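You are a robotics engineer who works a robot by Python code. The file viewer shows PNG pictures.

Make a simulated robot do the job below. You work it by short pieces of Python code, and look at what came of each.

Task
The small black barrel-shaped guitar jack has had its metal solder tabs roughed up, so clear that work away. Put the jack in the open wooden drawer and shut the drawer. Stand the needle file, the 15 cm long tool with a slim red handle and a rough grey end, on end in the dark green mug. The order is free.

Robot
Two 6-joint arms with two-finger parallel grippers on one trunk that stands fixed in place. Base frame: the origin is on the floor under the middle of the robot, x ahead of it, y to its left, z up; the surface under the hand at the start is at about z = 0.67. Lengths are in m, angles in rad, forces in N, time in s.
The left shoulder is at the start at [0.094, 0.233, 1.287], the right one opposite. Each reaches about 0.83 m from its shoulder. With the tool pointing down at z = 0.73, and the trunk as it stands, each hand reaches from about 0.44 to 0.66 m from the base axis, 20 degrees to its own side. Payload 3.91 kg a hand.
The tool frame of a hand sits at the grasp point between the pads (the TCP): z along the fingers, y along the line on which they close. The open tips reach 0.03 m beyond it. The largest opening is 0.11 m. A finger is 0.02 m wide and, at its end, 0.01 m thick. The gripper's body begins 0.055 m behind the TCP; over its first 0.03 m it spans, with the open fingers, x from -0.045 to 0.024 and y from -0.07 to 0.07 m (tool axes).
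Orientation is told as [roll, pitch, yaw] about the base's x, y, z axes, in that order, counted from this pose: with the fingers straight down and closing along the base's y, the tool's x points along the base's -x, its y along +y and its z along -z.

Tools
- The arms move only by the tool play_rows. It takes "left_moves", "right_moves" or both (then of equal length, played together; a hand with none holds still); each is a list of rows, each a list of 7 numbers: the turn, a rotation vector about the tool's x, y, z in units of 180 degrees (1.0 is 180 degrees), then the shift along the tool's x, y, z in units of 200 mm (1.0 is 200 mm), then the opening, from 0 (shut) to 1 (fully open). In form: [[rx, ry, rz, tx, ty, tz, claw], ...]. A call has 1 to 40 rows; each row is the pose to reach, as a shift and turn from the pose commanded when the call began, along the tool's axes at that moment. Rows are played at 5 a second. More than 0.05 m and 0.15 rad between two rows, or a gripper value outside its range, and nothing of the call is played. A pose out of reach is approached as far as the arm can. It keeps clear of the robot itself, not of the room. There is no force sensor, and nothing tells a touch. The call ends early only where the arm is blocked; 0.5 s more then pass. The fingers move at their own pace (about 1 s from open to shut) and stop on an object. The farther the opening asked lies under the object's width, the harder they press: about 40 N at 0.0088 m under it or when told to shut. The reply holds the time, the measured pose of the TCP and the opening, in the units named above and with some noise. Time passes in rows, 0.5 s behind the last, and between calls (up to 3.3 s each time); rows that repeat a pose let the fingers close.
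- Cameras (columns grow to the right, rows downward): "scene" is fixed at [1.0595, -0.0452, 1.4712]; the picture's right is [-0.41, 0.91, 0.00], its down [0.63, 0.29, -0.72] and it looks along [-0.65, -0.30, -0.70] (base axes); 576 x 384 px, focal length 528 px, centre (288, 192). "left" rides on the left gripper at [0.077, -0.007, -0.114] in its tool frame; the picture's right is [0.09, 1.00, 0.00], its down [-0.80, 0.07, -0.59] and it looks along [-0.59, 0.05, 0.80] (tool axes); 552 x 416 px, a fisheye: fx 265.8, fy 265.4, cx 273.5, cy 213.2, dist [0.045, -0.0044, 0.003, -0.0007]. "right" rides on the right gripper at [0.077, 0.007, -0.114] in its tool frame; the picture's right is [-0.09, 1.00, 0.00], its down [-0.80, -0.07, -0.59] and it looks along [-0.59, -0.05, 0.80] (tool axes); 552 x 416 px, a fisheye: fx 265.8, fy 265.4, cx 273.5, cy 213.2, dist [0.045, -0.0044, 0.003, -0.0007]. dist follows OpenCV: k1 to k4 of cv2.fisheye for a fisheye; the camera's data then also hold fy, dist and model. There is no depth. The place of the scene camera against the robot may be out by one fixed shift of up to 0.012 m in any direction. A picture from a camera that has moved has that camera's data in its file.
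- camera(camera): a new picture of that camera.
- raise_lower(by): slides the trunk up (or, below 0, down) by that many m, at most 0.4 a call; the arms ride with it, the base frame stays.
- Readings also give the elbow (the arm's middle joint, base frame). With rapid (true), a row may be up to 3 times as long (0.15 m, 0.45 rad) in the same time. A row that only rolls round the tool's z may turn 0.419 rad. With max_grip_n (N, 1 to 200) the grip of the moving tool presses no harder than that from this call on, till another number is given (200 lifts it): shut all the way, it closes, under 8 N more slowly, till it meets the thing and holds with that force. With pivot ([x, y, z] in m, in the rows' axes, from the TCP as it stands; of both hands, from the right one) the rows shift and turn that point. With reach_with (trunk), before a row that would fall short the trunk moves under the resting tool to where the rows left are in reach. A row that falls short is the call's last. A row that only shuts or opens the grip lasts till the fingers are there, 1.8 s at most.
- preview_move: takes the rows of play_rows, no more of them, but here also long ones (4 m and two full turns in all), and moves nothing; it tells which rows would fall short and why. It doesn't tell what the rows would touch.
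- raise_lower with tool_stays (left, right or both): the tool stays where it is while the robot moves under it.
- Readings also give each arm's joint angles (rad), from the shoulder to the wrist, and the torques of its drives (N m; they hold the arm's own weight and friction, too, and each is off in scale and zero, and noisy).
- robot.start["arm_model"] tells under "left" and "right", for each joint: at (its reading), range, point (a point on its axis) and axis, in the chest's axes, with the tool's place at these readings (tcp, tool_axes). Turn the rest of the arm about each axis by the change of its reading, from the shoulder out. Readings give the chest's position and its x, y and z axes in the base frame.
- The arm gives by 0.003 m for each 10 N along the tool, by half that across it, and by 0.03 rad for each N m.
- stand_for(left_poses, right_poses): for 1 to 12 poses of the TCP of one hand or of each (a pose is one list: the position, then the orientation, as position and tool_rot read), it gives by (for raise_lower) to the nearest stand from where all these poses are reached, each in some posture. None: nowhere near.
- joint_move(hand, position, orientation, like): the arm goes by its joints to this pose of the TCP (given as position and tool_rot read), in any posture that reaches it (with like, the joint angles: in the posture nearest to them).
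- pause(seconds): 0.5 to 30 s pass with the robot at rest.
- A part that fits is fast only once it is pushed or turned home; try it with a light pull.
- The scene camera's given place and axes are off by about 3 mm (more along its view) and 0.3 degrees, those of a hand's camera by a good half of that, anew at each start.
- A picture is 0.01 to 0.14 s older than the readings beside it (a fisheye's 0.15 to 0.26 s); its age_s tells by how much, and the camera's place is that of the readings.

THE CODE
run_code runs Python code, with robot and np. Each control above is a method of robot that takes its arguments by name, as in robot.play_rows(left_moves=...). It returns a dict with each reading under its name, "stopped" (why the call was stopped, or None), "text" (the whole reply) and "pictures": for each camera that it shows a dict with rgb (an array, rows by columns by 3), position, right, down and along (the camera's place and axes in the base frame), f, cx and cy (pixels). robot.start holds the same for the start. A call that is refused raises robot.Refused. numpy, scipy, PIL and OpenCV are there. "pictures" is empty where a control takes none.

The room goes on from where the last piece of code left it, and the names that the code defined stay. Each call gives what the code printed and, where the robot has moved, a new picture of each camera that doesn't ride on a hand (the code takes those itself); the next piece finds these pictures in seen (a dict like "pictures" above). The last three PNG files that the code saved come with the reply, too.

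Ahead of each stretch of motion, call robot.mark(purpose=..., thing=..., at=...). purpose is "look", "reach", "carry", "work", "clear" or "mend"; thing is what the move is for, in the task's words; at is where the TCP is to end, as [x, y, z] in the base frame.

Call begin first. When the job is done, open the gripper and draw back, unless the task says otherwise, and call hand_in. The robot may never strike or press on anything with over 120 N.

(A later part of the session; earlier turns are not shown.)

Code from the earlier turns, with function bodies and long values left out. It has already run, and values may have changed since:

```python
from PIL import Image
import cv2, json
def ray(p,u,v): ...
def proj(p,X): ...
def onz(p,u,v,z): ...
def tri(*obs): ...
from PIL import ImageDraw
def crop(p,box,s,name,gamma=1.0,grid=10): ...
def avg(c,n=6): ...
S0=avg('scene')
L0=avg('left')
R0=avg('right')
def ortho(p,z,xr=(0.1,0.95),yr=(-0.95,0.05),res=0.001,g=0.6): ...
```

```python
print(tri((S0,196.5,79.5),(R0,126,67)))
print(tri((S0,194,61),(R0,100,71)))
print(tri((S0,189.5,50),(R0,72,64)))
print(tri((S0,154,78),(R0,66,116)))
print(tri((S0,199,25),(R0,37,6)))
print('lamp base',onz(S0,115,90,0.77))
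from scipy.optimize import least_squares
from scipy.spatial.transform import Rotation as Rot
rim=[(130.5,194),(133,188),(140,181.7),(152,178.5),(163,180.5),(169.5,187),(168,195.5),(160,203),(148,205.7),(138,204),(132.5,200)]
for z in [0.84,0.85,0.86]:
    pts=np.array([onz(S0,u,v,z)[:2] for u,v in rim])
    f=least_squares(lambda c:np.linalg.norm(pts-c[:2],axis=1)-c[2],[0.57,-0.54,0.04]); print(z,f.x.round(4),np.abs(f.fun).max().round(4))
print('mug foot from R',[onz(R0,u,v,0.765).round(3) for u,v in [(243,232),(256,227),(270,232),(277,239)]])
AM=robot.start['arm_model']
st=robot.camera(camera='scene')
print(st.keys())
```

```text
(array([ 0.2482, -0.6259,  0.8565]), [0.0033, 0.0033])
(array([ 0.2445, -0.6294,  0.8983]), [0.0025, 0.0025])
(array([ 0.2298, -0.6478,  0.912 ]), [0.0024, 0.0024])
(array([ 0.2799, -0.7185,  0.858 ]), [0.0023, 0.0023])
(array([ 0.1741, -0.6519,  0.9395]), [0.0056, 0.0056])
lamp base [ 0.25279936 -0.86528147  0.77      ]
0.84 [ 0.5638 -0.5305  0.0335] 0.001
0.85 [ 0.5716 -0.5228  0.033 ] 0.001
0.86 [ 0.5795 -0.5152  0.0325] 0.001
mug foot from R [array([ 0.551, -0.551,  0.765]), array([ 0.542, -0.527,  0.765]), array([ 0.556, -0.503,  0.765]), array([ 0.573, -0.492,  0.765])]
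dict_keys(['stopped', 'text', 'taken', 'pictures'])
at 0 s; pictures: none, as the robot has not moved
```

```python
CH=np.array(robot.start['chest position']); CA=np.array(robot.start['chest axes'])
def fk(hand,q,dz=0.0,full=False):
    m=AM[hand]; R=np.eye(3); t=np.zeros(3); pts=[]
    for i in range(7):
        p=np.array(m['point'][i]); a=np.array(m['axis'][i])
        pts.append(R@p+t)
        if np.linalg.norm(a)<0.5: continue
        a=a/np.linalg.norm(a)
        Ri=Rot.from_rotvec(a*(q[i]-m['at'][i])).as_matrix()
        t=t+R@(p-Ri@p); R=R@Ri
    pos=R@np.array(m['tcp'])+t; ax=R@np.array(m['tool_axes']).T
    C=CA.T; o=CH+np.array([0,0,dz])
    if full: return C@pos+o, C@ax, np.array([C@p+o for p in pts])
    return C@pos+o, C@ax
R_0=np.diag([-1.,1,-1])
def rpy2R(r): return Rot.from_euler('xyz',r).as_matrix()@R_0
def R2rpy(R): return Rot.from_matrix(R@R_0).as_euler('xyz')
for h in ['left','right']:
    p,R,pts=fk(h,robot.start[h+'_joint angles'],full=True); print(p.round(4),robot.start[h+'_position'],R2rpy(R).round(3),pts[3].round(3))
def ik(hand,pos,R,q0,dz=0.0):
    rg=np.array(AM[hand]['range']); idx=[0,1,3,4,5,6]
    def f(x):
        q=np.zeros(7); q[idx]=x
        p,Rr=fk(hand,q,dz)
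        return np.r_[p-pos,0.2*Rot.from_matrix(Rr@R.T).as_rotvec()]
    x0=np.clip(np.array(q0)[idx],rg[idx,0]+1e-4,rg[idx,1]-1e-4)
    s=least_squares(f,x0,bounds=(rg[idx,0],rg[idx,1]))
    q=np.zeros(7); q[idx]=s.x
    return q,np.linalg.norm(s.fun)
def ori(yaw,tilt,roll=0):
    # fingers lean toward heading yaw by tilt (deg); roll about tool z
    return Rot.from_euler('z',yaw,degrees=True).as_matrix()@Rot.from_euler('y',-tilt,degrees=True).as_matrix()@R_0@Rot.from_euler('z',roll,degrees=True).as_matrix()
print(ori(0,30).round(2))
qR=robot.start['right_joint angles']
np.set_printoptions(suppress=True,linewidth=160,precision=4)
d=np.array([np.cos(np.radians(-23.3)),np.sin(np.radians(-23.3)),0])
G=np.array([0.425,-0.602,0.771])
for dz in [0,-0.08]:
  for a in [30,45,55,65]:
    R=ori(-23.3,a); pos=G-0.022*R[:,2]
    q,e=ik('right',pos,R,qR,dz); pts=fk('right',q,dz,True)[2]
    print(dz,a,q.round(2),round(e,4),'elbow',pts[3].round(2),'wrist',pts[5].round(2))
    for yaw in [-23,-60,-90,-113,-140,0,30,67,100]:
        R2=ori(yaw,a-90)
        pos2=np.array([0.572,-0.525,0.775+0.125+0.10])-0.022*R2[:,2]
        q2,e2=ik('right',pos2,R2,q,dz)
        q3,e3=ik('right',pos2-[0,0,0.10],R2,q2,dz)
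        print('     ',yaw,q2.round(2),round(e2,3),q3.round(2),round(e3,3))
```

```text
0 [ 1.23  0.57  0.    0.03 -0.12 -2.01 -0.54] 0.083 [ 1.07  0.53  0.    0.12 -0.03 -1.92 -0.47] 0.102
      30 [ 1.18  0.46  0.    0.12 -0.46 -1.96 -0.94] 0.038 [ 1.06  0.42  0.    0.12 -0.39 -1.79 -0.83] 0.061
      67 [ 0.8   0.39  0.    0.91 -0.72 -1.96 -1.54] 0.0 [ 0.84  0.33  0.    0.5  -0.69 -1.7  -1.26] 0.0
      100 [ 0.48  0.41  0.    1.5  -0.63 -1.7  -1.96] 0.0 [ 0.43  0.33  0.    1.26 -0.7  -1.49 -1.76] 0.0
0 45 [-0.23  0.77  0.    1.39  0.48 -0.47  0.45] 0.0 elbow [ 0.03 -0.48  1.03] wrist [ 0.29 -0.54  0.92]
      -23 [ 1.21  0.7   0.    0.08  0.29 -2.01 -0.13] 0.062 [ 1.06  0.64  0.    0.12  0.36 -1.84 -0.1 ] 0.079
      -60 [ 1.11  0.82  0.    0.12  0.8  -1.99  0.5 ] 0.051 [ 0.98  0.76  0.    0.12  0.84 -1.8   0.46] 0.069
      -90 [ 1.03  0.89  0.    0.12  1.13 -1.87  0.92] 0.018 [ 0.89  0.82  0.    0.12  1.17 -1.68  0.85] 0.038
      -113 [ 0.67  0.96  0.    0.68  1.54 -1.7   1.51] 0.0 [ 0.83  0.84  0.    0.12  1.37 -1.57  1.1 ] 0.003
      -140 [ 0.32  1.06  0.    1.2   1.65 -1.24  2.12] 0.0 [ 0.33  0.9   0.    0.98  1.59 -1.17  1.89] 0.0
      0 [ 1.21  0.61  0.    0.12  0.02 -2.   -0.49] 0.049 [ 1.08  0.56  0.    0.12  0.08 -1.81 -0.44] 0.067
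      30 [ 1.21  0.52  0.    0.12 -0.26 -1.89 -0.91] 0.013 [ 1.08  0.47  0.    0.12 -0.21 -1.71 -0.83] 0.034
      67 [ 0.79  0.48  0.    1.03 -0.41 -2.01 -1.53] 0.003 [ 0.76  0.41  0.    0.78 -0.4  -1.77 -1.37] 0.0
      100 [ 0.54  0.53  0.    1.5  -0.28 -1.84 -1.95] 0.0 [ 0.46  0.43  0.    1.31 -0.35 -1.6  -1.84] 0.0
0 55 [-0.26  0.71  0.    1.35  0.14 -0.26  0.73] 0.0 elbow [ 0.02 -0.46  1.02] wrist [ 0.27 -0.53  0.89]
      -23 [ 1.2   0.71  0.    0.12  0.32 -1.96 -0.11] 0.036 [ 1.06  0.65  0.    0.12  0.38 -1.76 -0.1 ] 0.053
      -60 [ 1.14  0.81  0.    0.12  0.71 -1.92  0.48] 0.028 [ 1.    0.75  0.    0.12  0.76 -1.73  0.45] 0.045
      -90 [ 1.08  0.87  0.    0.12  0.97 -1.83  0.92] 0.001 [ 0.93  0.8   0.    0.12  1.03 -1.64  0.86] 0.019
      -113 [ 0.65  0.96  0.    0.83  1.39 -1.71  1.63] 0.0 [ 0.67  0.84  0.    0.53  1.28 -1.56  1.37] 0.0
      -140 [ 0.4   1.03  0.    1.22  1.44 -1.38  2.24] 0.0 [ 0.37  0.88  0.    1.03  1.36 -1.27  2.04] 0.0
      0 [ 1.22  0.64  0.    0.12  0.1  -1.93 -0.48] 0.026 [ 1.08  0.59  0.    0.12  0.15 -1.74 -0.43] 0.043
      30 [ 1.12  0.57  0.    0.36 -0.1  -1.97 -0.93] 0.0 [ 1.08  0.51  0.    0.12 -0.08 -1.65 -0.85] 0.015
      67 [ 0.79  0.55  0.    1.06 -0.17 -2.01 -1.49] 0.008 [ 0.72  0.47  0.    0.88 -0.19 -1.79 -1.39] 0.0
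      100 [ 0.58  0.61  0.    1.46 -0.03 -1.9  -1.92] 0.0 [ 0.49  0.51  0.    1.3  -0.11 -1.66 -1.86] 0.0
0 65 [-0.26  0.65  0.    1.27 -1.19 -0.13  1.98] 0.0 elbow [ 0.01 -0.45  1.01] wrist [ 0.25 -0.53  0.86]
      -23 [ 1.24  0.72  0.    0.05 -2.82  1.84  3.  ] 0.011 [ 1.09  0.66  0.    0.06 -2.76  1.65  3.  ] 0.027
      -60 [-1.15  2.57  0.    1.33  0.43  0.79  3.  ] 0.131 [-1.15  2.57  0.    1.5   0.47  0.53  3.  ] 0.171
      -90 [ 0.84  0.87  0.    0.65  1.03 -1.89  1.2 ] 0.0 [ 0.97  0.78  0.    0.12  0.88 -1.59  0.89] 0.001
      -113 [ 0.66  0.93  0.    0.94  1.21 -1.75  1.72] 0.0 [ 0.63  0.82  0.    0.72  1.12 -1.57  1.53] 0.0
      -140 [ 0.49  0.99  0.    1.21  1.23 -1.55  2.3 ] 0.0 [ 0.44  0.85  0.    1.05  1.14 -1.4   2.14] 0.0
      0 [ 1.08  0.68  0.    0.42 -2.86  2.01  2.72] 0.009 [ 1.03  0.62  0.    0.22 -2.86  1.71  2.71] 0.02
      30 [ 0.93  0.68  0.    0.73 -2.86  2.01  2.28] 0.028 [ 0.83  0.61  0.    0.65 -2.86  1.83  2.31] 0.029
      67 [ 0.72  0.69  0.    1.18 -2.86  2.01  1.75] 0.027 [ 0.64  0.62  0.    1.04 -2.86  1.8   1.77] 0.035
      100 [ 0.6   0.71  0.    1.41 -2.86  1.92  1.27] 0.01 [ 0.5   0.64  0.    1.27 -2.86  1.67  1.27] 0.022
-0.08 30 [-0.2   1.02  0.    1.59  0.79 -0.9   0.47] 0.0 elbow [ 0.05 -0.53  1.02] wrist [ 0.33 -0.56  0.95]
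      -23 [ 1.31  0.71  0.    0.03  0.19 -2.01 -0.18] 0.112 [ 1.18  0.67  0.    0.03  0.26 -2.01 -0.15] 0.104
      -60 [ 1.22  0.88  0.    0.03  0.9  -2.01  0.57] 0.092 [ 1.07  0.82  0.    0.05  0.93 -2.01  0.51] 0.089
      -90 [ 1.12  0.96  0.    0.03  1.3  -2.01  0.99] 0.033 [ 0.93  0.89  0.    0.12  1.38 -1.9   0.93] 0.047
      -113 [ 0.73  1.03  0.    0.6   1.81 -1.8   1.53] 0.0 [ 0.85  0.91  0.    0.12  1.6  -1.76  1.14] 0.004
      -140 [ 0.25  1.19  0.    1.24  2.04 -1.1   2.02] 0.0 [ 0.25  1.01  0.    1.08  1.97 -1.11  1.82] 0.0
      0 [ 1.33  0.61  0.    0.03 -0.2  -2.01 -0.61] 0.087 [ 1.2   0.56  0.    0.04 -0.1  -2.01 -0.53] 0.086
      30 [ 1.33  0.5   0.    0.03 -0.53 -2.01 -1.01] 0.027 [ 1.15  0.45  0.    0.12 -0.44 -1.93 -0.92] 0.042
      67 [ 0.86  0.43  0.    1.01 -0.78 -2.01 -1.7 ] 0.019 [ 0.79  0.38  0.    0.86 -0.71 -1.92 -1.49] 0.0
      100 [ 0.58  0.48  0.    1.61 -0.59 -1.86 -2.1 ] 0.0 [ 0.47  0.4   0.    1.46 -0.64 -1.66 -1.92] 0.0
-0.08 45 [-0.32  0.97  0.    1.64  0.48 -0.61  0.68] 0.0 elbow [ 0.01 -0.52  1.01] wrist [ 0.29 -0.54  0.92]
      -23 [ 1.34  0.73  0.    0.03  0.22 -2.01 -0.15] 0.064 [ 1.16  0.69  0.    0.12  0.32 -2.   -0.11] 0.064
      -60 [ 1.28  0.86  0.    0.03  0.72 -2.01  0.5 ] 0.05 [ 1.08  0.81  0.    0.12  0.81 -1.96  0.49] 0.054
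      -90 [ 1.16  0.94  0.    0.12  1.08 -2.    0.99] 0.009 [ 1.    0.88  0.    0.12  1.14 -1.84  0.91] 0.021
      -113 [ 0.71  1.04  0.    0.81  1.6  -1.79  1.68] 0.0 [ 0.67  0.94  0.    0.62  1.52 -1.68  1.46] 0.0
      -140 [ 0.37  1.18  0.    1.28  1.71 -1.3   2.25] 0.0 [ 0.31  1.02  0.    1.16  1.64 -1.22  2.08] 0.0
      0 [ 1.36  0.65  0.    0.03 -0.06 -2.01 -0.54] 0.046 [ 1.18  0.6   0.    0.12  0.03 -1.97 -0.48] 0.052
      30 [ 1.33  0.56  0.    0.1  -0.32 -2.01 -0.99] 0.004 [ 1.18  0.51  0.    0.12 -0.25 -1.86 -0.9 ] 0.017
      67 [ 0.91  0.51  0.    0.98 -0.47 -2.01 -1.63] 0.036 [ 0.77  0.46  0.    1.   -0.4  -1.98 -1.5 ] 0.0
      100 [ 0.65  0.6   0.    1.58 -0.23 -2.01 -2.04] 0.001 [ 0.52  0.51  0.    1.47 -0.29 -1.8  -1.93] 0.0
-0.08 55 [-0.36  0.9   0.    1.63  0.15 -0.44  0.92] 0.0 elbow [-0.01 -0.51  0.99] wrist [ 0.27 -0.53  0.89]
      -23 [ 1.36  0.74  0.    0.03  0.24 -2.01 -0.14] 0.033 [ 1.17  0.7   0.    0.12  0.33 -1.92 -0.11] 0.039
      -60 [ 1.31  0.85  0.    0.03  0.62 -2.01  0.48] 0.022 [ 1.11  0.8   0.    0.12  0.72 -1.89  0.48] 0.031
      -90 [ 1.1   0.93  0.    0.33  1.03 -2.01  1.09] 0.005 [ 1.05  0.86  0.    0.12  0.98 -1.79  0.91] 0.003
      -113 [ 0.73  1.03  0.    0.91  1.44 -1.82  1.76] 0.0 [ 0.64  0.93  0.    0.79  1.37 -1.68  1.59] 0.0
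      -140 [ 0.48  1.14  0.    1.28  1.51 -1.48  2.35] 0.0 [ 0.39  1.    0.    1.19  1.42 -1.36  2.2 ] 0.0
      0 [ 1.38  0.68  0.    0.03  0.02 -2.01 -0.52] 0.02 [ 1.19  0.63  0.    0.12  0.11 -1.9  -0.47] 0.028
      30 [ 1.31  0.6   0.    0.19 -0.18 -2.01 -0.99] 0.011 [ 1.16  0.55  0.    0.2  -0.11 -1.85 -0.91] 0.0
      67 [ 0.94  0.58  0.    0.96 -0.22 -2.01 -1.58] 0.043 [ 0.76  0.53  0.    1.06 -0.17 -2.   -1.47] 0.0
      100 [ 0.67  0.69  0.    1.53  0.03 -2.01 -1.97] 0.013 [ 0.55  0.59  0.    1.44 -0.05 -1.86 -1.91] 0.0
-0.08 65 [-0.38  0.82  0.    1.58 -0.42 -0.3   1.38] 0.0 elbow [-0.02 -0.49  0.98] wrist [ 0.25 -0.53  0.86]
      -23 [ 1.34  0.76  0.    0.1   0.28 -2.01 -0.13] 0.005 [ 1.17  0.71  0.    0.12  0.35 -1.85 -0.11] 0.013
      -60 [ 1.28  0.84  0.    0.15  0.58 -2.01  0.51] 0.001 [ 1.13  0.78  0.    0.12  0.63 -1.82  0.47] 0.007
      -90 [ 0.91  0.94  0.    0.76  1.09 -2.01  1.31] 0.006 [ 0.84  0.86  0.    0.61  1.01 -1.85  1.16] 0.0
      -113 [ 0.75  1.01  0.    1.    1.26 -1.88  1.81] 0.0 [ 0.64  0.91  0.    0.91  1.19 -1.71  1.69] 0.0
      -140 [ 0.59  1.07  0.    1.26  1.3  -1.68  2.39] 0.0 [ 0.47  0.96  0.    1.19  1.22 -1.52  2.28] 0.0
      0 [ 1.34  0.71  0.    0.14  0.12 -2.01 -0.5 ] 0.003 [ 1.19  0.66  0.    0.12  0.19 -1.83 -0.47] 0.005
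      30 [ 1.28  0.65  0.    0.29 -0.01 -2.01 -0.98] 0.024 [ 0.95  0.62  0.    0.66  0.12 -2.   -0.88] 0.0
      67 [-0.81  2.57  0.    1.58  2.35 -0.58 -1.23] 0.118 [-1.    2.57  0.    1.6   2.46 -0.33 -1.32] 0.143
      100 [-0.8   2.57  0.    1.65 -1.03  0.41  1.59] 0.088 [-1.01  2.57  0.    1.66 -1.09  0.15  1.65] 0.117
at 0 s; pictures: none, as the robot has not moved
```

```python
from scipy.interpolate import PchipInterpolator, CubicSpline
from scipy.spatial.transform import RotationSpline
CMD={h:[np.array(robot.start[h+'_position']),R_0.copy(),1.0] for h in ['left','right']}
LAST=robot.start
def path(hand,wps,v=0.035,w=0.12,minrows=3):
    # wps: list of (pos,R,claw). One flowing path with ease in / ease out.
    p0,R0_,c0=CMD[hand]
    Ps=np.array([p0]+[w_[0] for w_ in wps]); Rs=Rot.from_matrix([R0_]+[w_[1] for w_ in wps]); Cs=np.array([c0]+[w_[2] for w_ in wps])
    seg=np.maximum(np.linalg.norm(np.diff(Ps,axis=0),axis=1)/v,(Rs[:-1].inv()*Rs[1:]).magnitude()/w)+1e-3
    s=np.r_[0,np.cumsum(seg)]
    fp=PchipInterpolator(s,Ps); fc=PchipInterpolator(s,Cs)
    rv=(Rs[0].inv()*Rs).as_rotvec(); fr=PchipInterpolator(s,rv)
    u=np.linspace(0,s[-1],400); pp=fp(u); rr=Rot.from_rotvec(fr(u))
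    ds=np.maximum(np.linalg.norm(np.diff(pp,axis=0),axis=1)/v,(rr[:-1].inv()*rr[1:]).magnitude()/w)+1e-9
    L=np.r_[0,np.cumsum(ds)]
    n=max(minrows,int(np.ceil(L[-1]))+2)
    vel=np.array([min(1,(i+0.7)/2.2,(n-i-0.4)/2.4) for i in range(n)]); t=np.cumsum(vel)/vel.sum()*L[-1]
    uu=np.interp(t,L,u)
    return [(fp(x),R0_@Rot.from_rotvec(fr(x)).as_matrix(),float(np.clip(fc(x),0,1))) for x in uu]
def rows(hand,poses):
    p0,R0_,_=CMD[hand]
    return [[*map(float,Rot.from_matrix(R0_.T@R).as_rotvec()/np.pi),*map(float,R0_.T@(p-p0)/0.2),float(c)] for p,R,c in poses]
def show(r,hand='right'):
    print('t',r['t'],'stopped',r['stopped'],'pos',r[hand+'_position'],'rot',r[hand+'_tool_rot'],'open',r[hand+'_opening'])
    print(' cmd',CMD[hand][0].round(4),R2rpy(CMD[hand][1]).round(3),'q',r[hand+'_joint angles'],'tq',r[hand+'_joint torques'],'elbow',r[hand+'_elbow'],'chest',r['chest position'])
def play(hand,poses,**kw):
    global LAST
    r=robot.play_rows(**{hand+'_moves':rows(hand,poses)},**kw)
    CMD[hand]=[np.array(poses[-1][0]),poses[-1][1],poses[-1][2]]; LAST=r
    show(r,hand)
    if r['stopped']: print(r['text'])
    return r
def preview(hand,poses):
    r=robot.preview_move(**{hand+'_moves':rows(hand,poses)}); print(len(poses),r['text']); return r
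# lamp head as a point cloud, for clearance checks
c1=np.array([0.248,-0.626,0.856]); c2=np.array([0.280,-0.7185,0.856]); e3=np.array([-0.945,-0.327,0])
LAMP=np.array([c1+a*(c2-c1)+b*e3+[0,0,z] for a in np.linspace(0,1,6) for b in np.linspace(0,0.17,9) for z in [0,0.03,0.06,0.08]]+[[0.215,-0.69,z] for z in np.linspace(0.92,1.05,6)])
def segd(a,b,Pn):
    t=np.clip((Pn-a)@(b-a)/((b-a)@(b-a)),0,1); return np.linalg.norm(Pn-(a+t[:,None]*(b-a)),axis=1).min()
def check(hand,poses,q=None,every=3):
    q=LAST[hand+'_joint angles'] if q is None else q
    dz=LAST['chest position'][2]-CH[2]
    for i,(p,R,c) in enumerate(poses):
        q,e=ik(hand,p,R,q,dz); pts=fk(hand,q,dz,True)[2]
        cam=p+R@[0.077,0,-0.114]
        if i%every==0 or i==len(poses)-1:
            print(i,p.round(3),q.round(2),round(e,3),'lamp: fore %.3f hand %.3f cam %.3f'%(segd(pts[3],pts[5],LAMP),segd(pts[5],p,LAMP),np.linalg.norm(LAMP-cam,axis=1).min()),'elb',pts[3].round(2))
    return q
R1=ori(10,25); p1=np.array([0.505,-0.552,0.79])-0.11*R1[:,2]
ps=path('right',[(p1,R1,0.5)])
check('right',ps); preview('right',ps)
```

```text
0 [ 0.332 -0.481  1.003] [-0.29  1.52  0.    2.07  1.39 -1.32  0.44] 0.0 lamp: fore 0.238 hand 0.181 cam 0.221 elb [ 0.06 -0.58  1.26]
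3 [ 0.394 -0.52   0.948] [-0.16  1.22  0.    1.82  1.18 -1.28  0.11] 0.0 lamp: fore 0.175 hand 0.180 cam 0.151 elb [ 0.07 -0.56  1.16]
6 [ 0.454 -0.557  0.895] [-0.04  1.03  0.    1.5   1.14 -1.1  -0.26] 0.0 lamp: fore 0.143 hand 0.182 cam 0.108 elb [ 0.09 -0.53  1.1 ]
7 [ 0.459 -0.56   0.89 ] [-0.02  1.01  0.    1.47  1.14 -1.08 -0.3 ] 0.0 lamp: fore 0.142 hand 0.181 cam 0.108 elb [ 0.09 -0.53  1.09]
8 every row is in reach
at 0 s; pictures: scene
```

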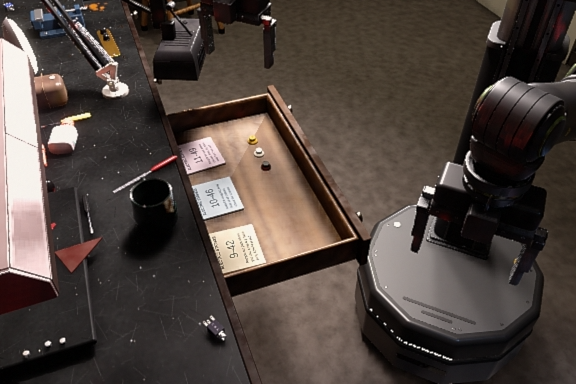

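```python
robot.mark(purpose='reach',thing='small black barrel-shaped guitar jack',at=[float(x) for x in p1])
r=play('right',ps)
R1p=avg('right')
crop(R1p,(0,0,552,416),2,'a.png',0.7,50)
u,v=proj(R1p,[0.505,-0.552,0.77]).astype(int); print(u,v)
crop(R1p,(u-50,v-50,u+50,v+50),9,'b.png',0.55)
```

```text
t 3.3 stopped None pos [0.457, -0.5605, 0.8941] rot [0.004, -0.435, 0.174] open 0.0552
 cmd [ 0.4592 -0.5601  0.8897] [-0.    -0.436  0.175] q [-0.047, 1.037, 0.0, 1.51, 1.155, -1.07, -0.274] tq [6.64, 15.03, 0.67, 2.96, 0.24, 0.28, 0.1] elbow [0.0887, -0.5361, 1.1029] chest [0.0048, -0.0029, 1.2802]
271 117
at 3 s; pictures: scene, a.png, b.png
```

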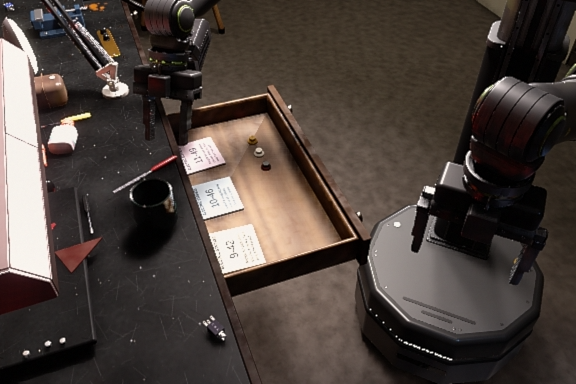

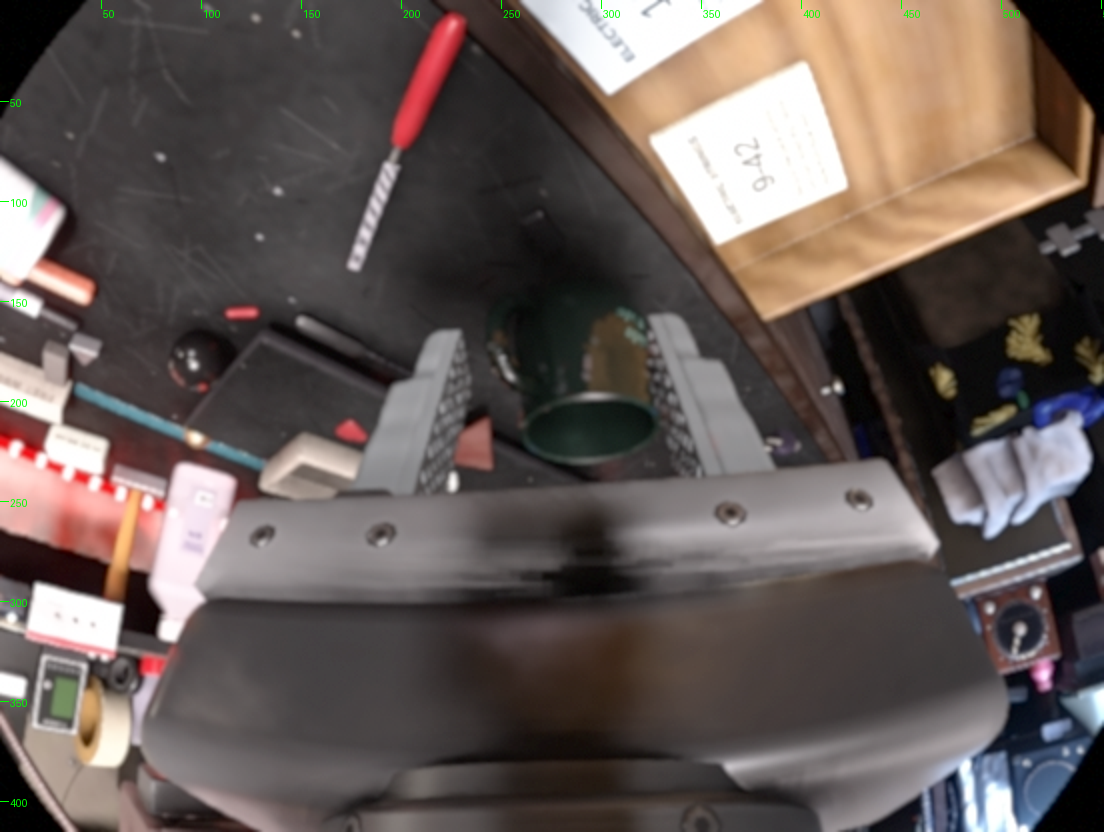

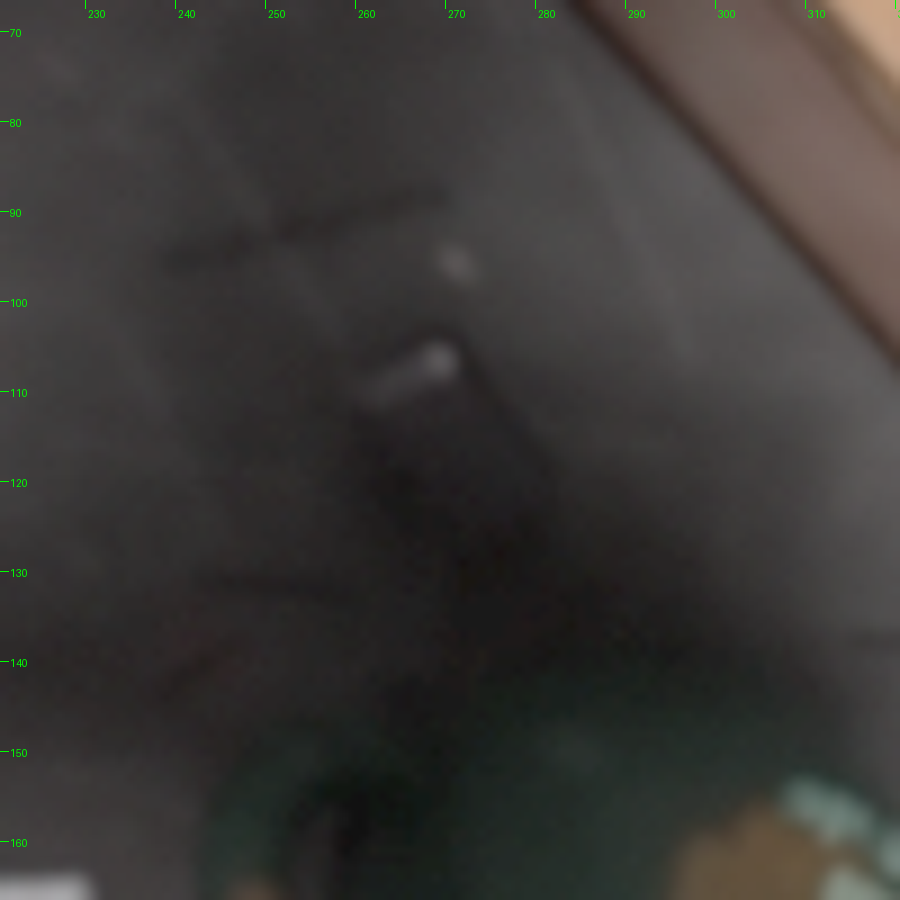

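```python
def avgf(c,n=20):
    ps=[robot.camera(camera=c)['pictures'][c] for _ in range(n)]
    q=dict(ps[0]); q['rgb']=np.mean([p['rgb'].astype(float) for p in ps],0)
    for k in ['position','right','down','along']: q[k]=np.mean([p[k] for p in ps],0)
    q['sd']=np.std([p['position'] for p in ps],0)
    return q
R1p=avgf('right',24); print(R1p['position'],R1p['sd'])
def stretch(p,box,s,name,lo=None,hi=None,grid=10):
    x0,y0,x1,y1=box; a=p['rgb'].astype(float); sub=a[y0:y1,x0:x1]
    lo=np.percentile(sub,0.5) if lo is None else lo; hi=np.percentile(sub,97) if hi is None else hi
    return crop(np.clip((a-lo)/(hi-lo),0,1)*255,box,s,name,0.8,grid)
stretch(R1p,(235,80,305,150),12,'a.png',2,30)
stretch(R0,(215,190,265,235),16,'b.png',5,55)
S1=avgf('scene',12)
crop(S1,(190,305,240,350),18,'c.png',0.6,5)
```

```text
[ 0.3391 -0.5741  0.9648] [0. 0. 0.]
at 3 s; pictures: a.png, b.png, c.png
```

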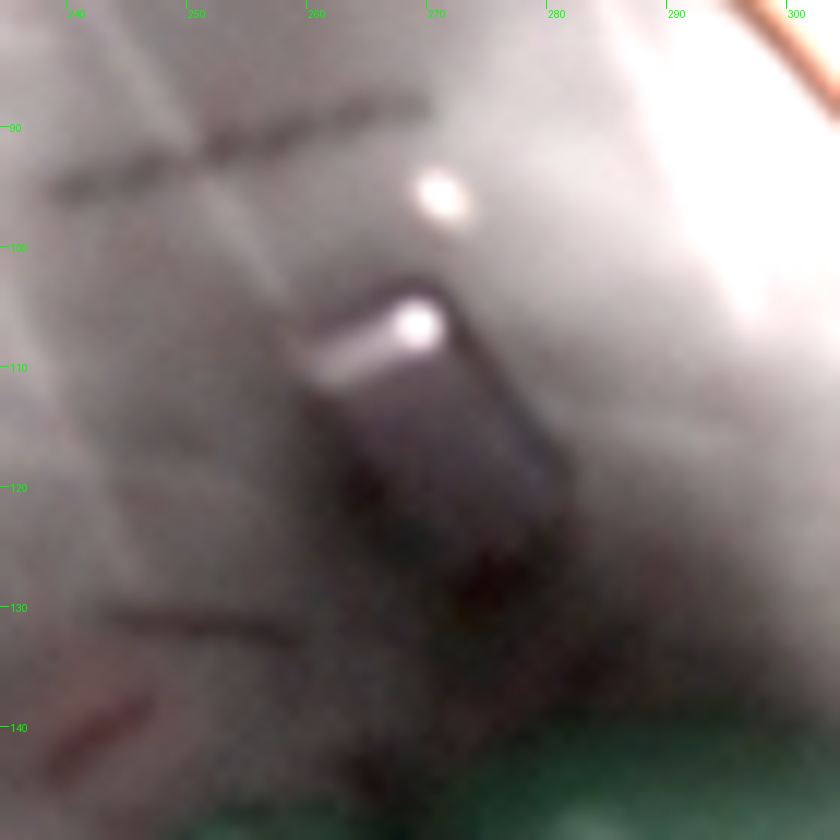

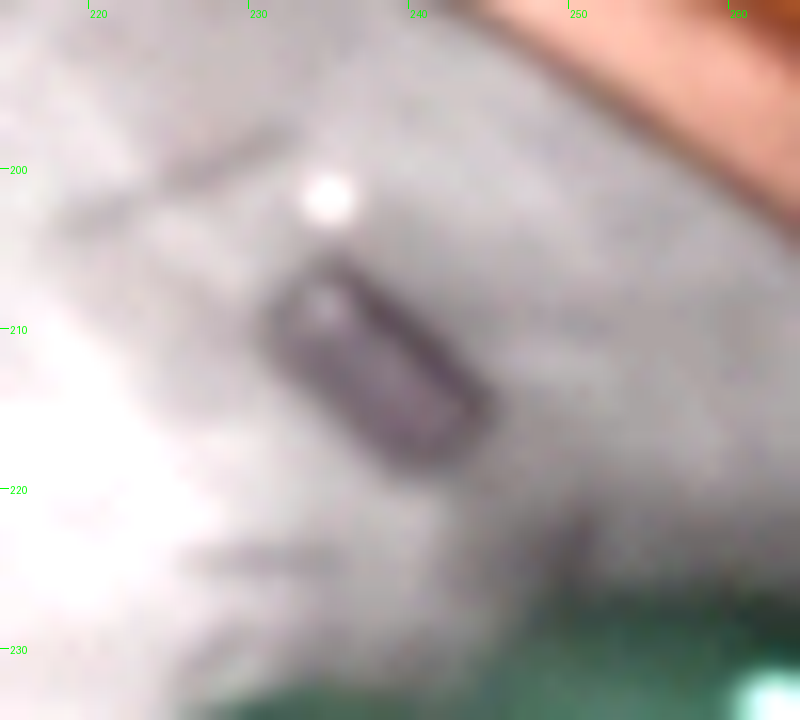

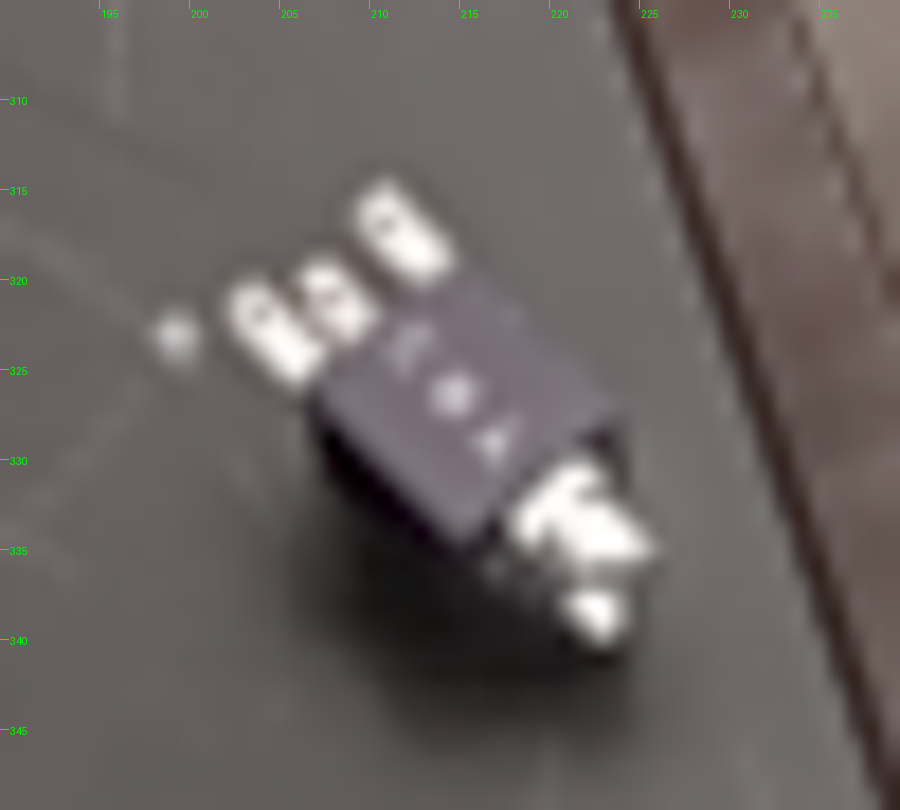

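```python
crop(R1p,(60,130,260,260),6,'a.png',0.55)
crop(R1p,(150,0,260,145),8,'b.png',0.7)
crop(R1p,(230,130,340,240),10,'c.png',0.5)
```

```text
at 3 s; pictures: a.png, b.png, c.png
```

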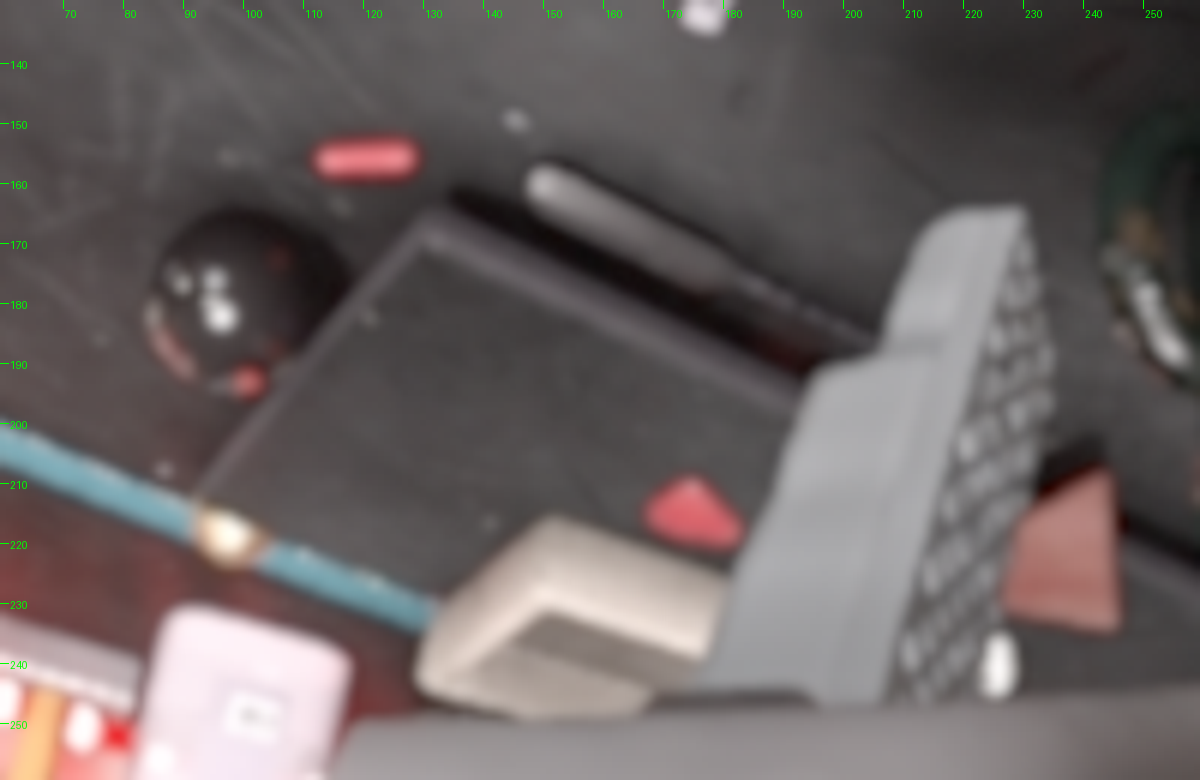

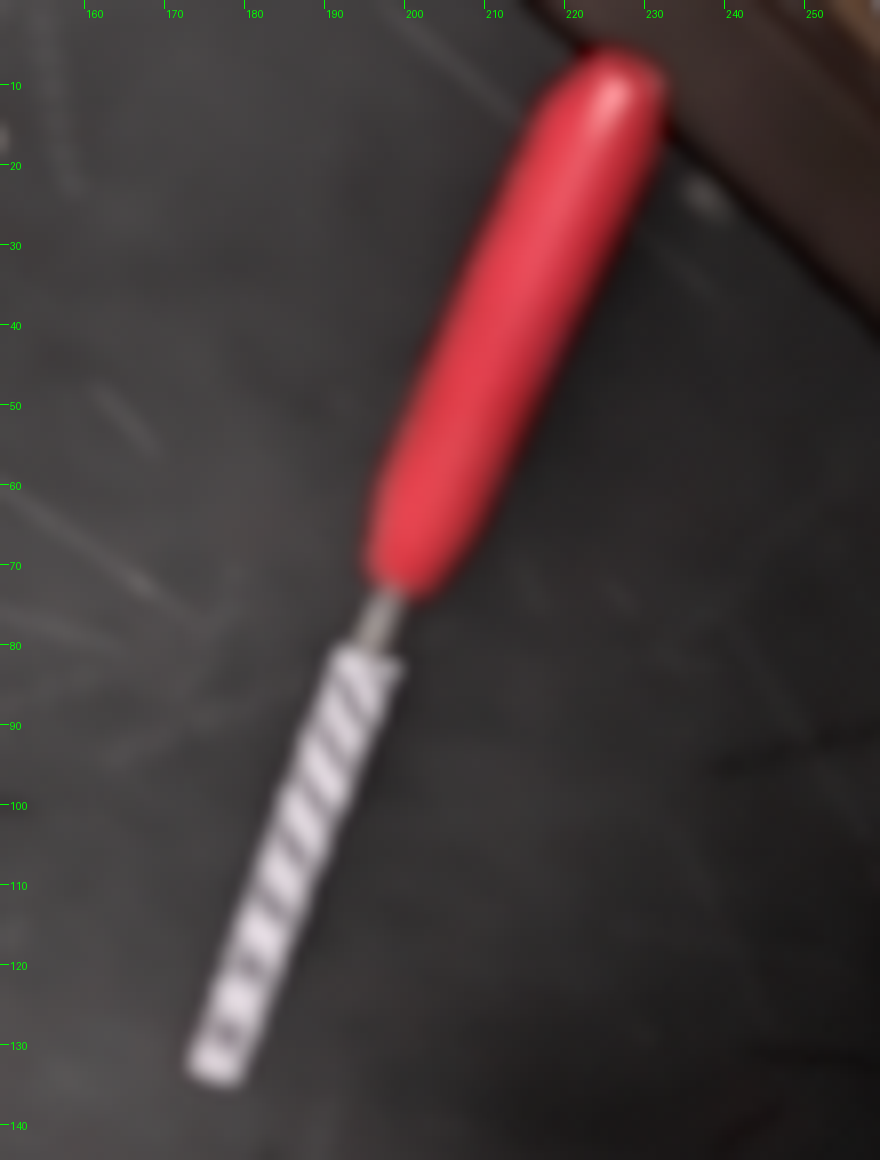

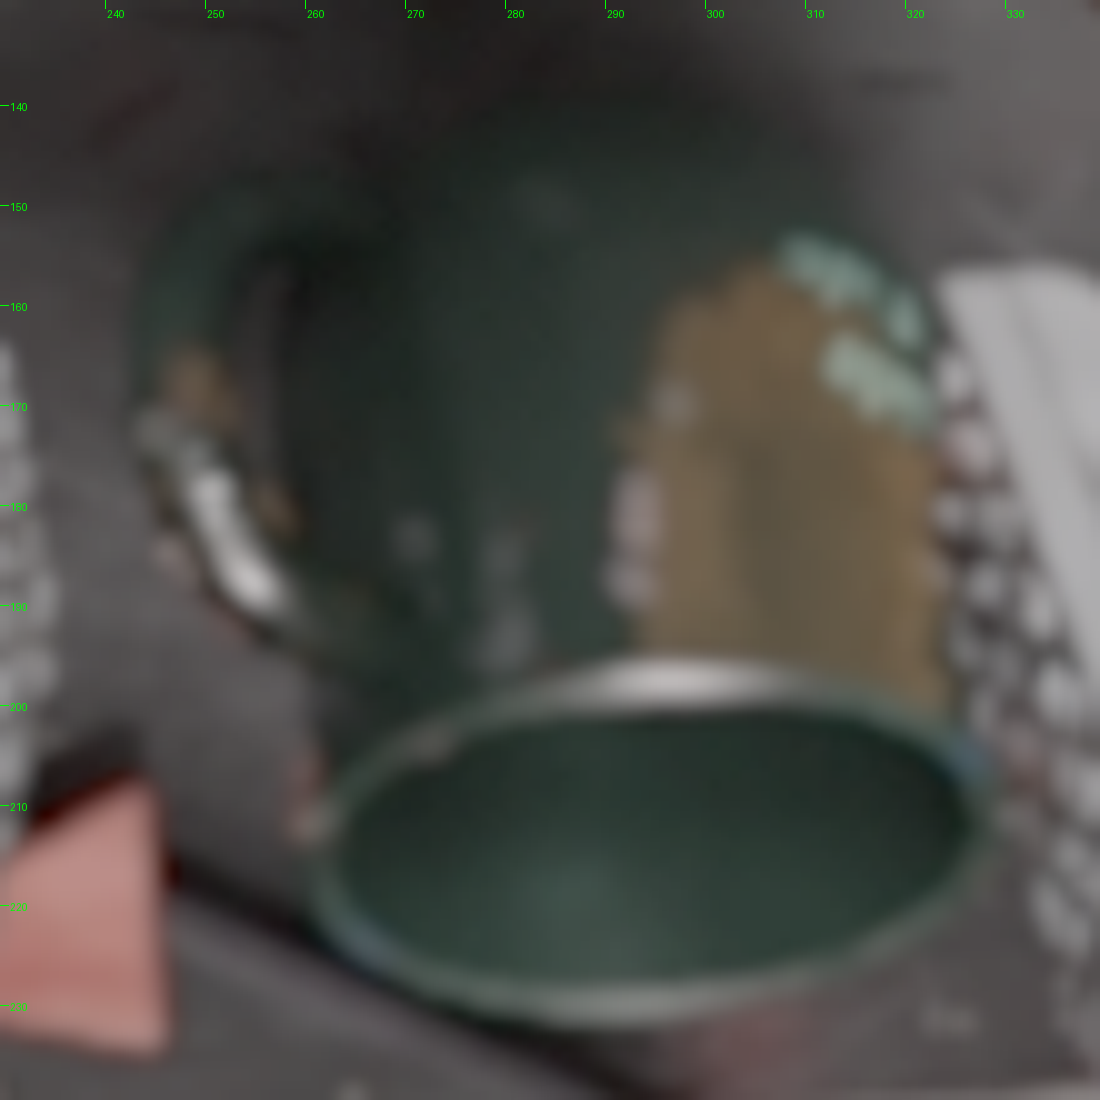

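```python
print('handle end',tri((R0,201.3,161),(R1p,227,8.5)),tri((S0,176,156),(R1p,227,8.5)))
print('neck',tri((R0,195,195),(R1p,198.5,73)),tri((S0,150.5,170),(R1p,198.5,73)),tri((S0,150.5,170),(R1p,198.5,73),(R0,195,195)))
print('tip',tri((R0,189.3,229.5),(R1p,176,134.5)),tri((S0,112.3,191.8),(R1p,176,134.5)))
print('speck',tri((R0,235,202),(R1p,271,95.7)))
print('speck2',tri((R0,167.3,167.2),(R1p,148,16.5)),tri((S0,150,153),(R1p,148,16.5)))
print('speck3',tri((S0,118,172),(R1p,139,95.5)),tri((S0,105,156.7),(R1p,80,78.5)),tri((S0,102,178),(R1p,130,118.5)))
print('pack corners',tri((R0,259,171),(R1p,305,47)),tri((R0,276,181.5),(R1p,325,69)),tri((R0,316.5,145),(R1p,402,31)),tri((R0,352,181),(R1p,423,94)),tri((R0,313,212),(R1p,359,122)))
rim2=[(261.5,215),(265,208),(273,203.5),(284,199),(297,197.3),(310,197.8),(320,201),(326,206),(328,212),(323,220),(310,226.5),(297,229.5),(284,230),(272,227),(264,221.5)]
def fr(c):
    return np.r_[[np.linalg.norm(onz(S0,u,v,c[3])[:2]-c[:2])-c[2] for u,v in rim],[np.linalg.norm(onz(R1p,u,v,c[3])[:2]-c[:2])-c[2] for u,v in rim2]]
f=least_squares(fr,[0.57,-0.52,0.033,0.85]); print('mug',f.x,np.abs(f.fun).max())
for z in [0.845,0.85,0.855]:
    pts=np.array([onz(R1p,u,v,z)[:2] for u,v in rim2])
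    f=least_squares(lambda c:np.linalg.norm(pts-c[:2],axis=1)-c[2],[0.57,-0.54,0.04]); print(z,f.x.round(4),np.abs(f.fun).max().round(4))
print('width',np.linalg.norm(onz(R1p,205,39,0.771)-onz(R1p,220,46,0.771)))
for z in [0.768,0.771,0.774]:
  print(z,[onz(R1p,u,v,z).round(4) for u,v in [(227,8.5),(212.3,42),(198.5,73),(176,134.5)]],[onz(R0,u,v,z).round(4) for u,v in [(201.3,161),(195,195)]])
print(fk('right',LAST['right_joint angles'])[0], fk('right',robot.start['right_joint angles'])[0])
```

```text
handle end (array([ 0.4031, -0.5915,  0.7719]), [0.0005, 0.0005]) (array([ 0.4027, -0.5929,  0.7745]), [0.0017, 0.0017])
neck (array([ 0.4599, -0.6159,  0.7708]), [0.0021, 0.0021]) (array([ 0.458 , -0.6171,  0.7717]), [0.0018, 0.0018]) (array([ 0.4592, -0.6161,  0.7728]), [0.0018, 0.0026, 0.0019])
tip (array([ 0.544 , -0.6529,  0.7561]), [0.001, 0.001]) (array([ 0.5359, -0.6513,  0.7653]), [0.0026, 0.0026])
speck (array([ 0.4851, -0.5542,  0.7646]), [0.001, 0.001])
speck2 (array([ 0.4037, -0.6453,  0.7783]), [0.0004, 0.0004]) (array([ 0.4091, -0.6531,  0.7655]), [0.0026, 0.0026])
speck3 (array([ 0.484 , -0.6783,  0.764 ]), [0.0023, 0.0023]) (array([ 0.4573, -0.7319,  0.7643]), [0.0023, 0.0023]) (array([ 0.5117, -0.6961,  0.764 ]), [0.0023, 0.0023])
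pack corners (array([ 0.4695, -0.5162,  0.6899]), [0.0014, 0.0014]) (array([ 0.497 , -0.4869,  0.6856]), [0.0014, 0.0014]) (array([ 0.432 , -0.4084,  0.6786]), [0.0007, 0.0007]) (array([ 0.5114, -0.3376,  0.6792]), [0.001, 0.001]) (array([ 0.5764, -0.4163,  0.6839]), [0.0016, 0.0016])
mug [ 0.5652 -0.5272  0.0333  0.8425] 0.002049443320730815
0.845 [ 0.56   -0.5271  0.0324] 0.0012
0.85 [ 0.5508 -0.529   0.031 ] 0.0012
0.855 [ 0.5416 -0.531   0.0297] 0.0011
width 0.01252484325874946
0.768 [array([ 0.4039, -0.592 ,  0.768 ]), array([ 0.431 , -0.6032,  0.768 ]), array([ 0.4592, -0.6161,  0.768 ]), array([ 0.5313, -0.6476,  0.768 ])] [array([ 0.4053, -0.5927,  0.768 ]), array([ 0.4641, -0.6175,  0.768 ])]
0.771 [array([ 0.403 , -0.5917,  0.771 ]), array([ 0.4296, -0.6028,  0.771 ]), array([ 0.4574, -0.6155,  0.771 ]), array([ 0.5283, -0.6465,  0.771 ])] [array([ 0.404 , -0.5916,  0.771 ]), array([ 0.4622, -0.6163,  0.771 ])]
0.774 [array([ 0.402 , -0.5915,  0.774 ]), array([ 0.4282, -0.6023,  0.774 ]), array([ 0.4555, -0.6149,  0.774 ]), array([ 0.5254, -0.6454,  0.774 ])] [array([ 0.4027, -0.5906,  0.774 ]), array([ 0.4604, -0.6151,  0.774 ])]
[ 0.4539 -0.5575  0.8975] [ 0.3211 -0.4736  1.0131]
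at 3 s; pictures: none, as the robot has not moved
```

```python
def toolpose(p,hand='right'):
    # tool frame implied by the camera's given pose
    s=-1 if hand=='right' else 1
    Rc=np.array([p['right'],p['down'],p['along']]).T
    return Rc
Rm=rpy2R(LAST['right_tool_rot']); pm=np.array(LAST['right_position'])
print('cam in tool now',Rm.T@(R1p['position']-pm), (Rm.T@np.array([R1p['right'],R1p['down'],R1p['along']]).T).T)
Rs_=rpy2R(robot.start['right_tool_rot']); ps_=np.array(robot.start['right_position'])
print('cam in tool start',Rs_.T@(R0['position']-ps_), (Rs_.T@np.array([R0['right'],R0['down'],R0['along']]).T).T)
def intool(p,pm,Rm,u,v,y):
    o,d=ray(p,u,v); o=Rm.T@(o-pm); d=Rm.T@d; return (o+d*(y-o[1])/d[1]).round(4)
for u,v in [(229.5,164.5),(235,192),(216,205),(206,246)]: print('L',intool(R1p,pm,Rm,u,v,-0.0276))
for u,v in [(324,157),(322.5,183),(353,236)]: print('R',intool(R1p,pm,Rm,u,v,0.0276))
crop(R1p,(180,140,400,255),5,'a.png',0.8)
crop(R0,(110,140,460,255),3,'b.png',0.8)
```

```text
cam in tool now [ 0.0776  0.0075 -0.114 ] [[-0.0864  0.9963 -0.0004]
 [-0.8015 -0.0699 -0.5938]
 [-0.5916 -0.051   0.8046]]
cam in tool start [ 0.0762  0.0063 -0.1159] [[-0.0871  0.9962  0.0012]
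 [-0.8001 -0.0692 -0.5959]
 [-0.5935 -0.0528  0.8031]]
L [ 0.0049 -0.0276  0.042 ]
L [-0.0169 -0.0276  0.0426]
L [ 0.0058 -0.0276 -0.006 ]
L [ 0.0039 -0.0276 -0.0338]
R [0.0223 0.0276 0.0049]
R [0.0052 0.0276 0.0087]
R [ 0.022   0.0276 -0.0533]
at 3 s; pictures: a.png, b.png
```

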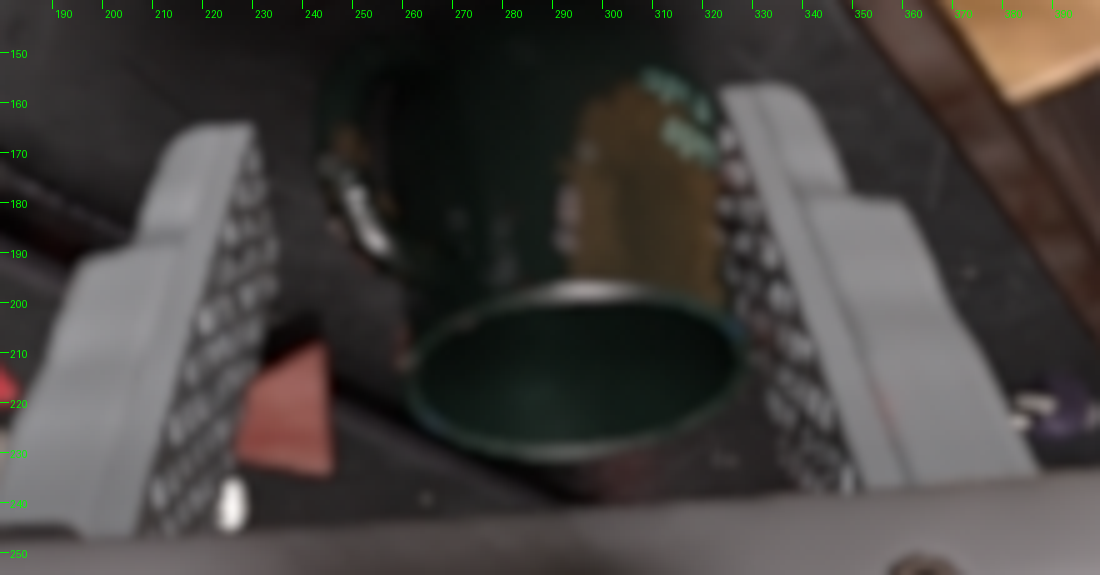

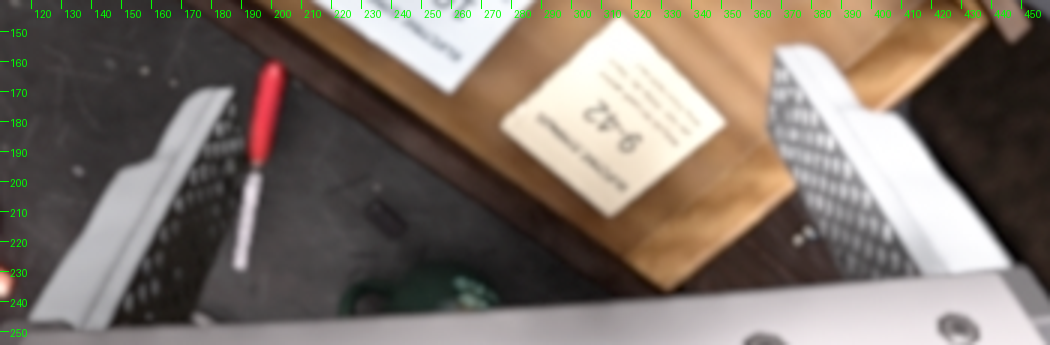

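```python
Rct=(Rm.T@np.array([R1p['right'],R1p['down'],R1p['along']]).T)
camT=dict(R1p); camT.update(position=np.array([0.077,0.007,-0.114]),right=Rct[:,0],down=Rct[:,1],along=Rct[:,2])
obs=[(-0.0276,229.5,164.3),(0.0276,323.8,156.8),(-0.055,187.5,168.5),(0.055,367,155)]
f=least_squares(lambda c:np.concatenate([proj(camT,[c[0],c[1]+y,c[2]])-[u,v] for y,u,v in obs]),[0.01,0,0.03]); print(f.x,f.fun)
obs=[(-0.0276,235,191),(0.0276,322.5,184),(0.055,364.5,180)]
f=least_squares(lambda c:np.concatenate([proj(camT,[c[0],c[1]+y,c[2]])-[u,v] for y,u,v in obs]),[-0.01,0,0.03]); print(f.x,f.fun)
# left hand likewise
Rl=rpy2R(robot.start['left_tool_rot']); Rcl=Rl.T@np.array([L0['right'],L0['down'],L0['along']]).T
camL=dict(L0); camL.update(position=np.array([0.077,-0.007,-0.114]),right=Rcl[:,0],down=Rcl[:,1],along=Rcl[:,2])
obs=[(-0.055,179.5,154.5),(0.055,360.5,169.5)]
f=least_squares(lambda c:np.concatenate([proj(camL,[c[0],c[1]+y,c[2]])-[u,v] for y,u,v in obs]),[0.01,0,0.03]); print('left',f.x,f.fun)
yawF=-23.6
Rg=ori(yawF,45); dF=np.array([np.cos(np.radians(yawF)),np.sin(np.radians(yawF)),0])
Cg=np.array([0.431,-0.604,0.7705])
pg=Cg-0.0141*dF; pg[2]=0.7645+0.001+0.0283
print(pg)
ppre=pg-0.02*Rg[:,2]+[0,0,0.015]
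ps=path('right',[(ppre,Rg,0.35)])
check('right',ps,every=2); preview('right',ps)
q=check('right',[(pg,Rg,0.35)])
```

```text
[0.0106 0.003  0.0288] [ 0.7051 -0.191  -0.8231  0.1496 -0.3371  0.2024  0.4723 -0.1584]
[-0.0078  0.0028  0.0288] [-0.0666 -0.8694 -0.0358 -0.3054  0.0767  1.1865]
left [ 0.0106 -0.0028  0.028 ] [-0.0101  0.2468  0.03   -0.2513]
[ 0.4181 -0.5984  0.7938]
0 [ 0.456 -0.562  0.886] [-0.04  1.01  0.    1.48  1.13 -1.04 -0.27] 0.0 lamp: fore 0.141 hand 0.175 cam 0.104 elb [ 0.09 -0.53  1.09]
2 [ 0.44  -0.571  0.866] [-0.15  0.99  0.    1.53  1.   -0.84 -0.06] 0.0 lamp: fore 0.129 hand 0.140 cam 0.090 elb [ 0.06 -0.53  1.09]
4 [ 0.422 -0.582  0.844] [-0.24  0.93  0.    1.55  0.77 -0.66  0.24] 0.0 lamp: fore 0.106 hand 0.108 cam 0.087 elb [ 0.03 -0.51  1.07]
6 [ 0.407 -0.591  0.826] [-0.28  0.86  0.    1.54  0.49 -0.56  0.54] 0.0 lamp: fore 0.095 hand 0.095 cam 0.092 elb [ 0.01 -0.5   1.06]
7 [ 0.405 -0.593  0.823] [-0.29  0.85  0.    1.53  0.44 -0.55  0.59] 0.0 lamp: fore 0.095 hand 0.094 cam 0.094 elb [ 0.01 -0.5   1.06]
8 every row is in reach
0 [ 0.418 -0.598  0.794] [-0.21  0.78  0.    1.39  0.48 -0.49  0.46] 0.0 lamp: fore 0.090 hand 0.094 cam 0.101 elb [ 0.03 -0.48  1.03]
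at 3 s; pictures: scene
```

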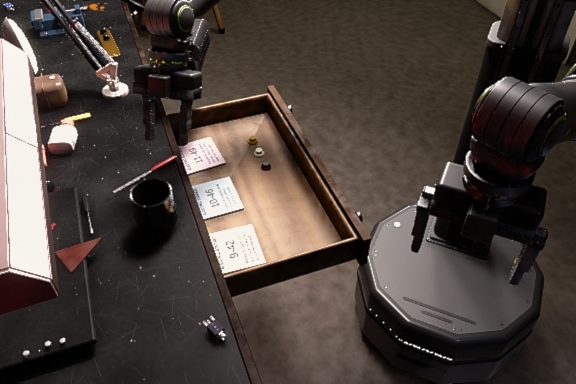

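```python
pg=pg-0.003*Rg[:,1]
ppre=pg-0.02*Rg[:,2]+[0,0,0.015]
robot.mark(purpose='reach',thing='needle file',at=[float(x) for x in pg])
r=play('right',path('right',[(ppre,Rg,0.35)]))
R2p=avgf('right',8)
def tcp_from_cam(p,Rc=None,off=(0.077,0.007,-0.114)):
    Rc=Rct if Rc is None else Rc
    R=np.array([p['right'],p['down'],p['along']]).T@Rc.T
    return p['position']-R@np.array(off),R
print(tcp_from_cam(R2p)[0])
crop(R2p,(0,0,552,416),2,'a.png',0.7,50)
crop(R2p,(210,20,340,220),6,'b.png',0.7)
```

```text
t 5.7 stopped None pos [0.4019, -0.5956, 0.8267] rot [0.002, -0.781, -0.415] open 0.0379
 cmd [ 0.4039 -0.5954  0.8229] [-0.    -0.785 -0.412] q [-0.316, 0.873, 0.0, 1.569, 0.433, -0.553, 0.63] tq [2.49, 13.33, 0.55, 3.29, -0.09, 0.37, 0.03] elbow [0.0054, -0.501, 1.0626] chest [0.0043, -0.0028, 1.2802]
[ 0.4014 -0.596   0.8281]
at 6 s; pictures: scene, a.png, b.png
```

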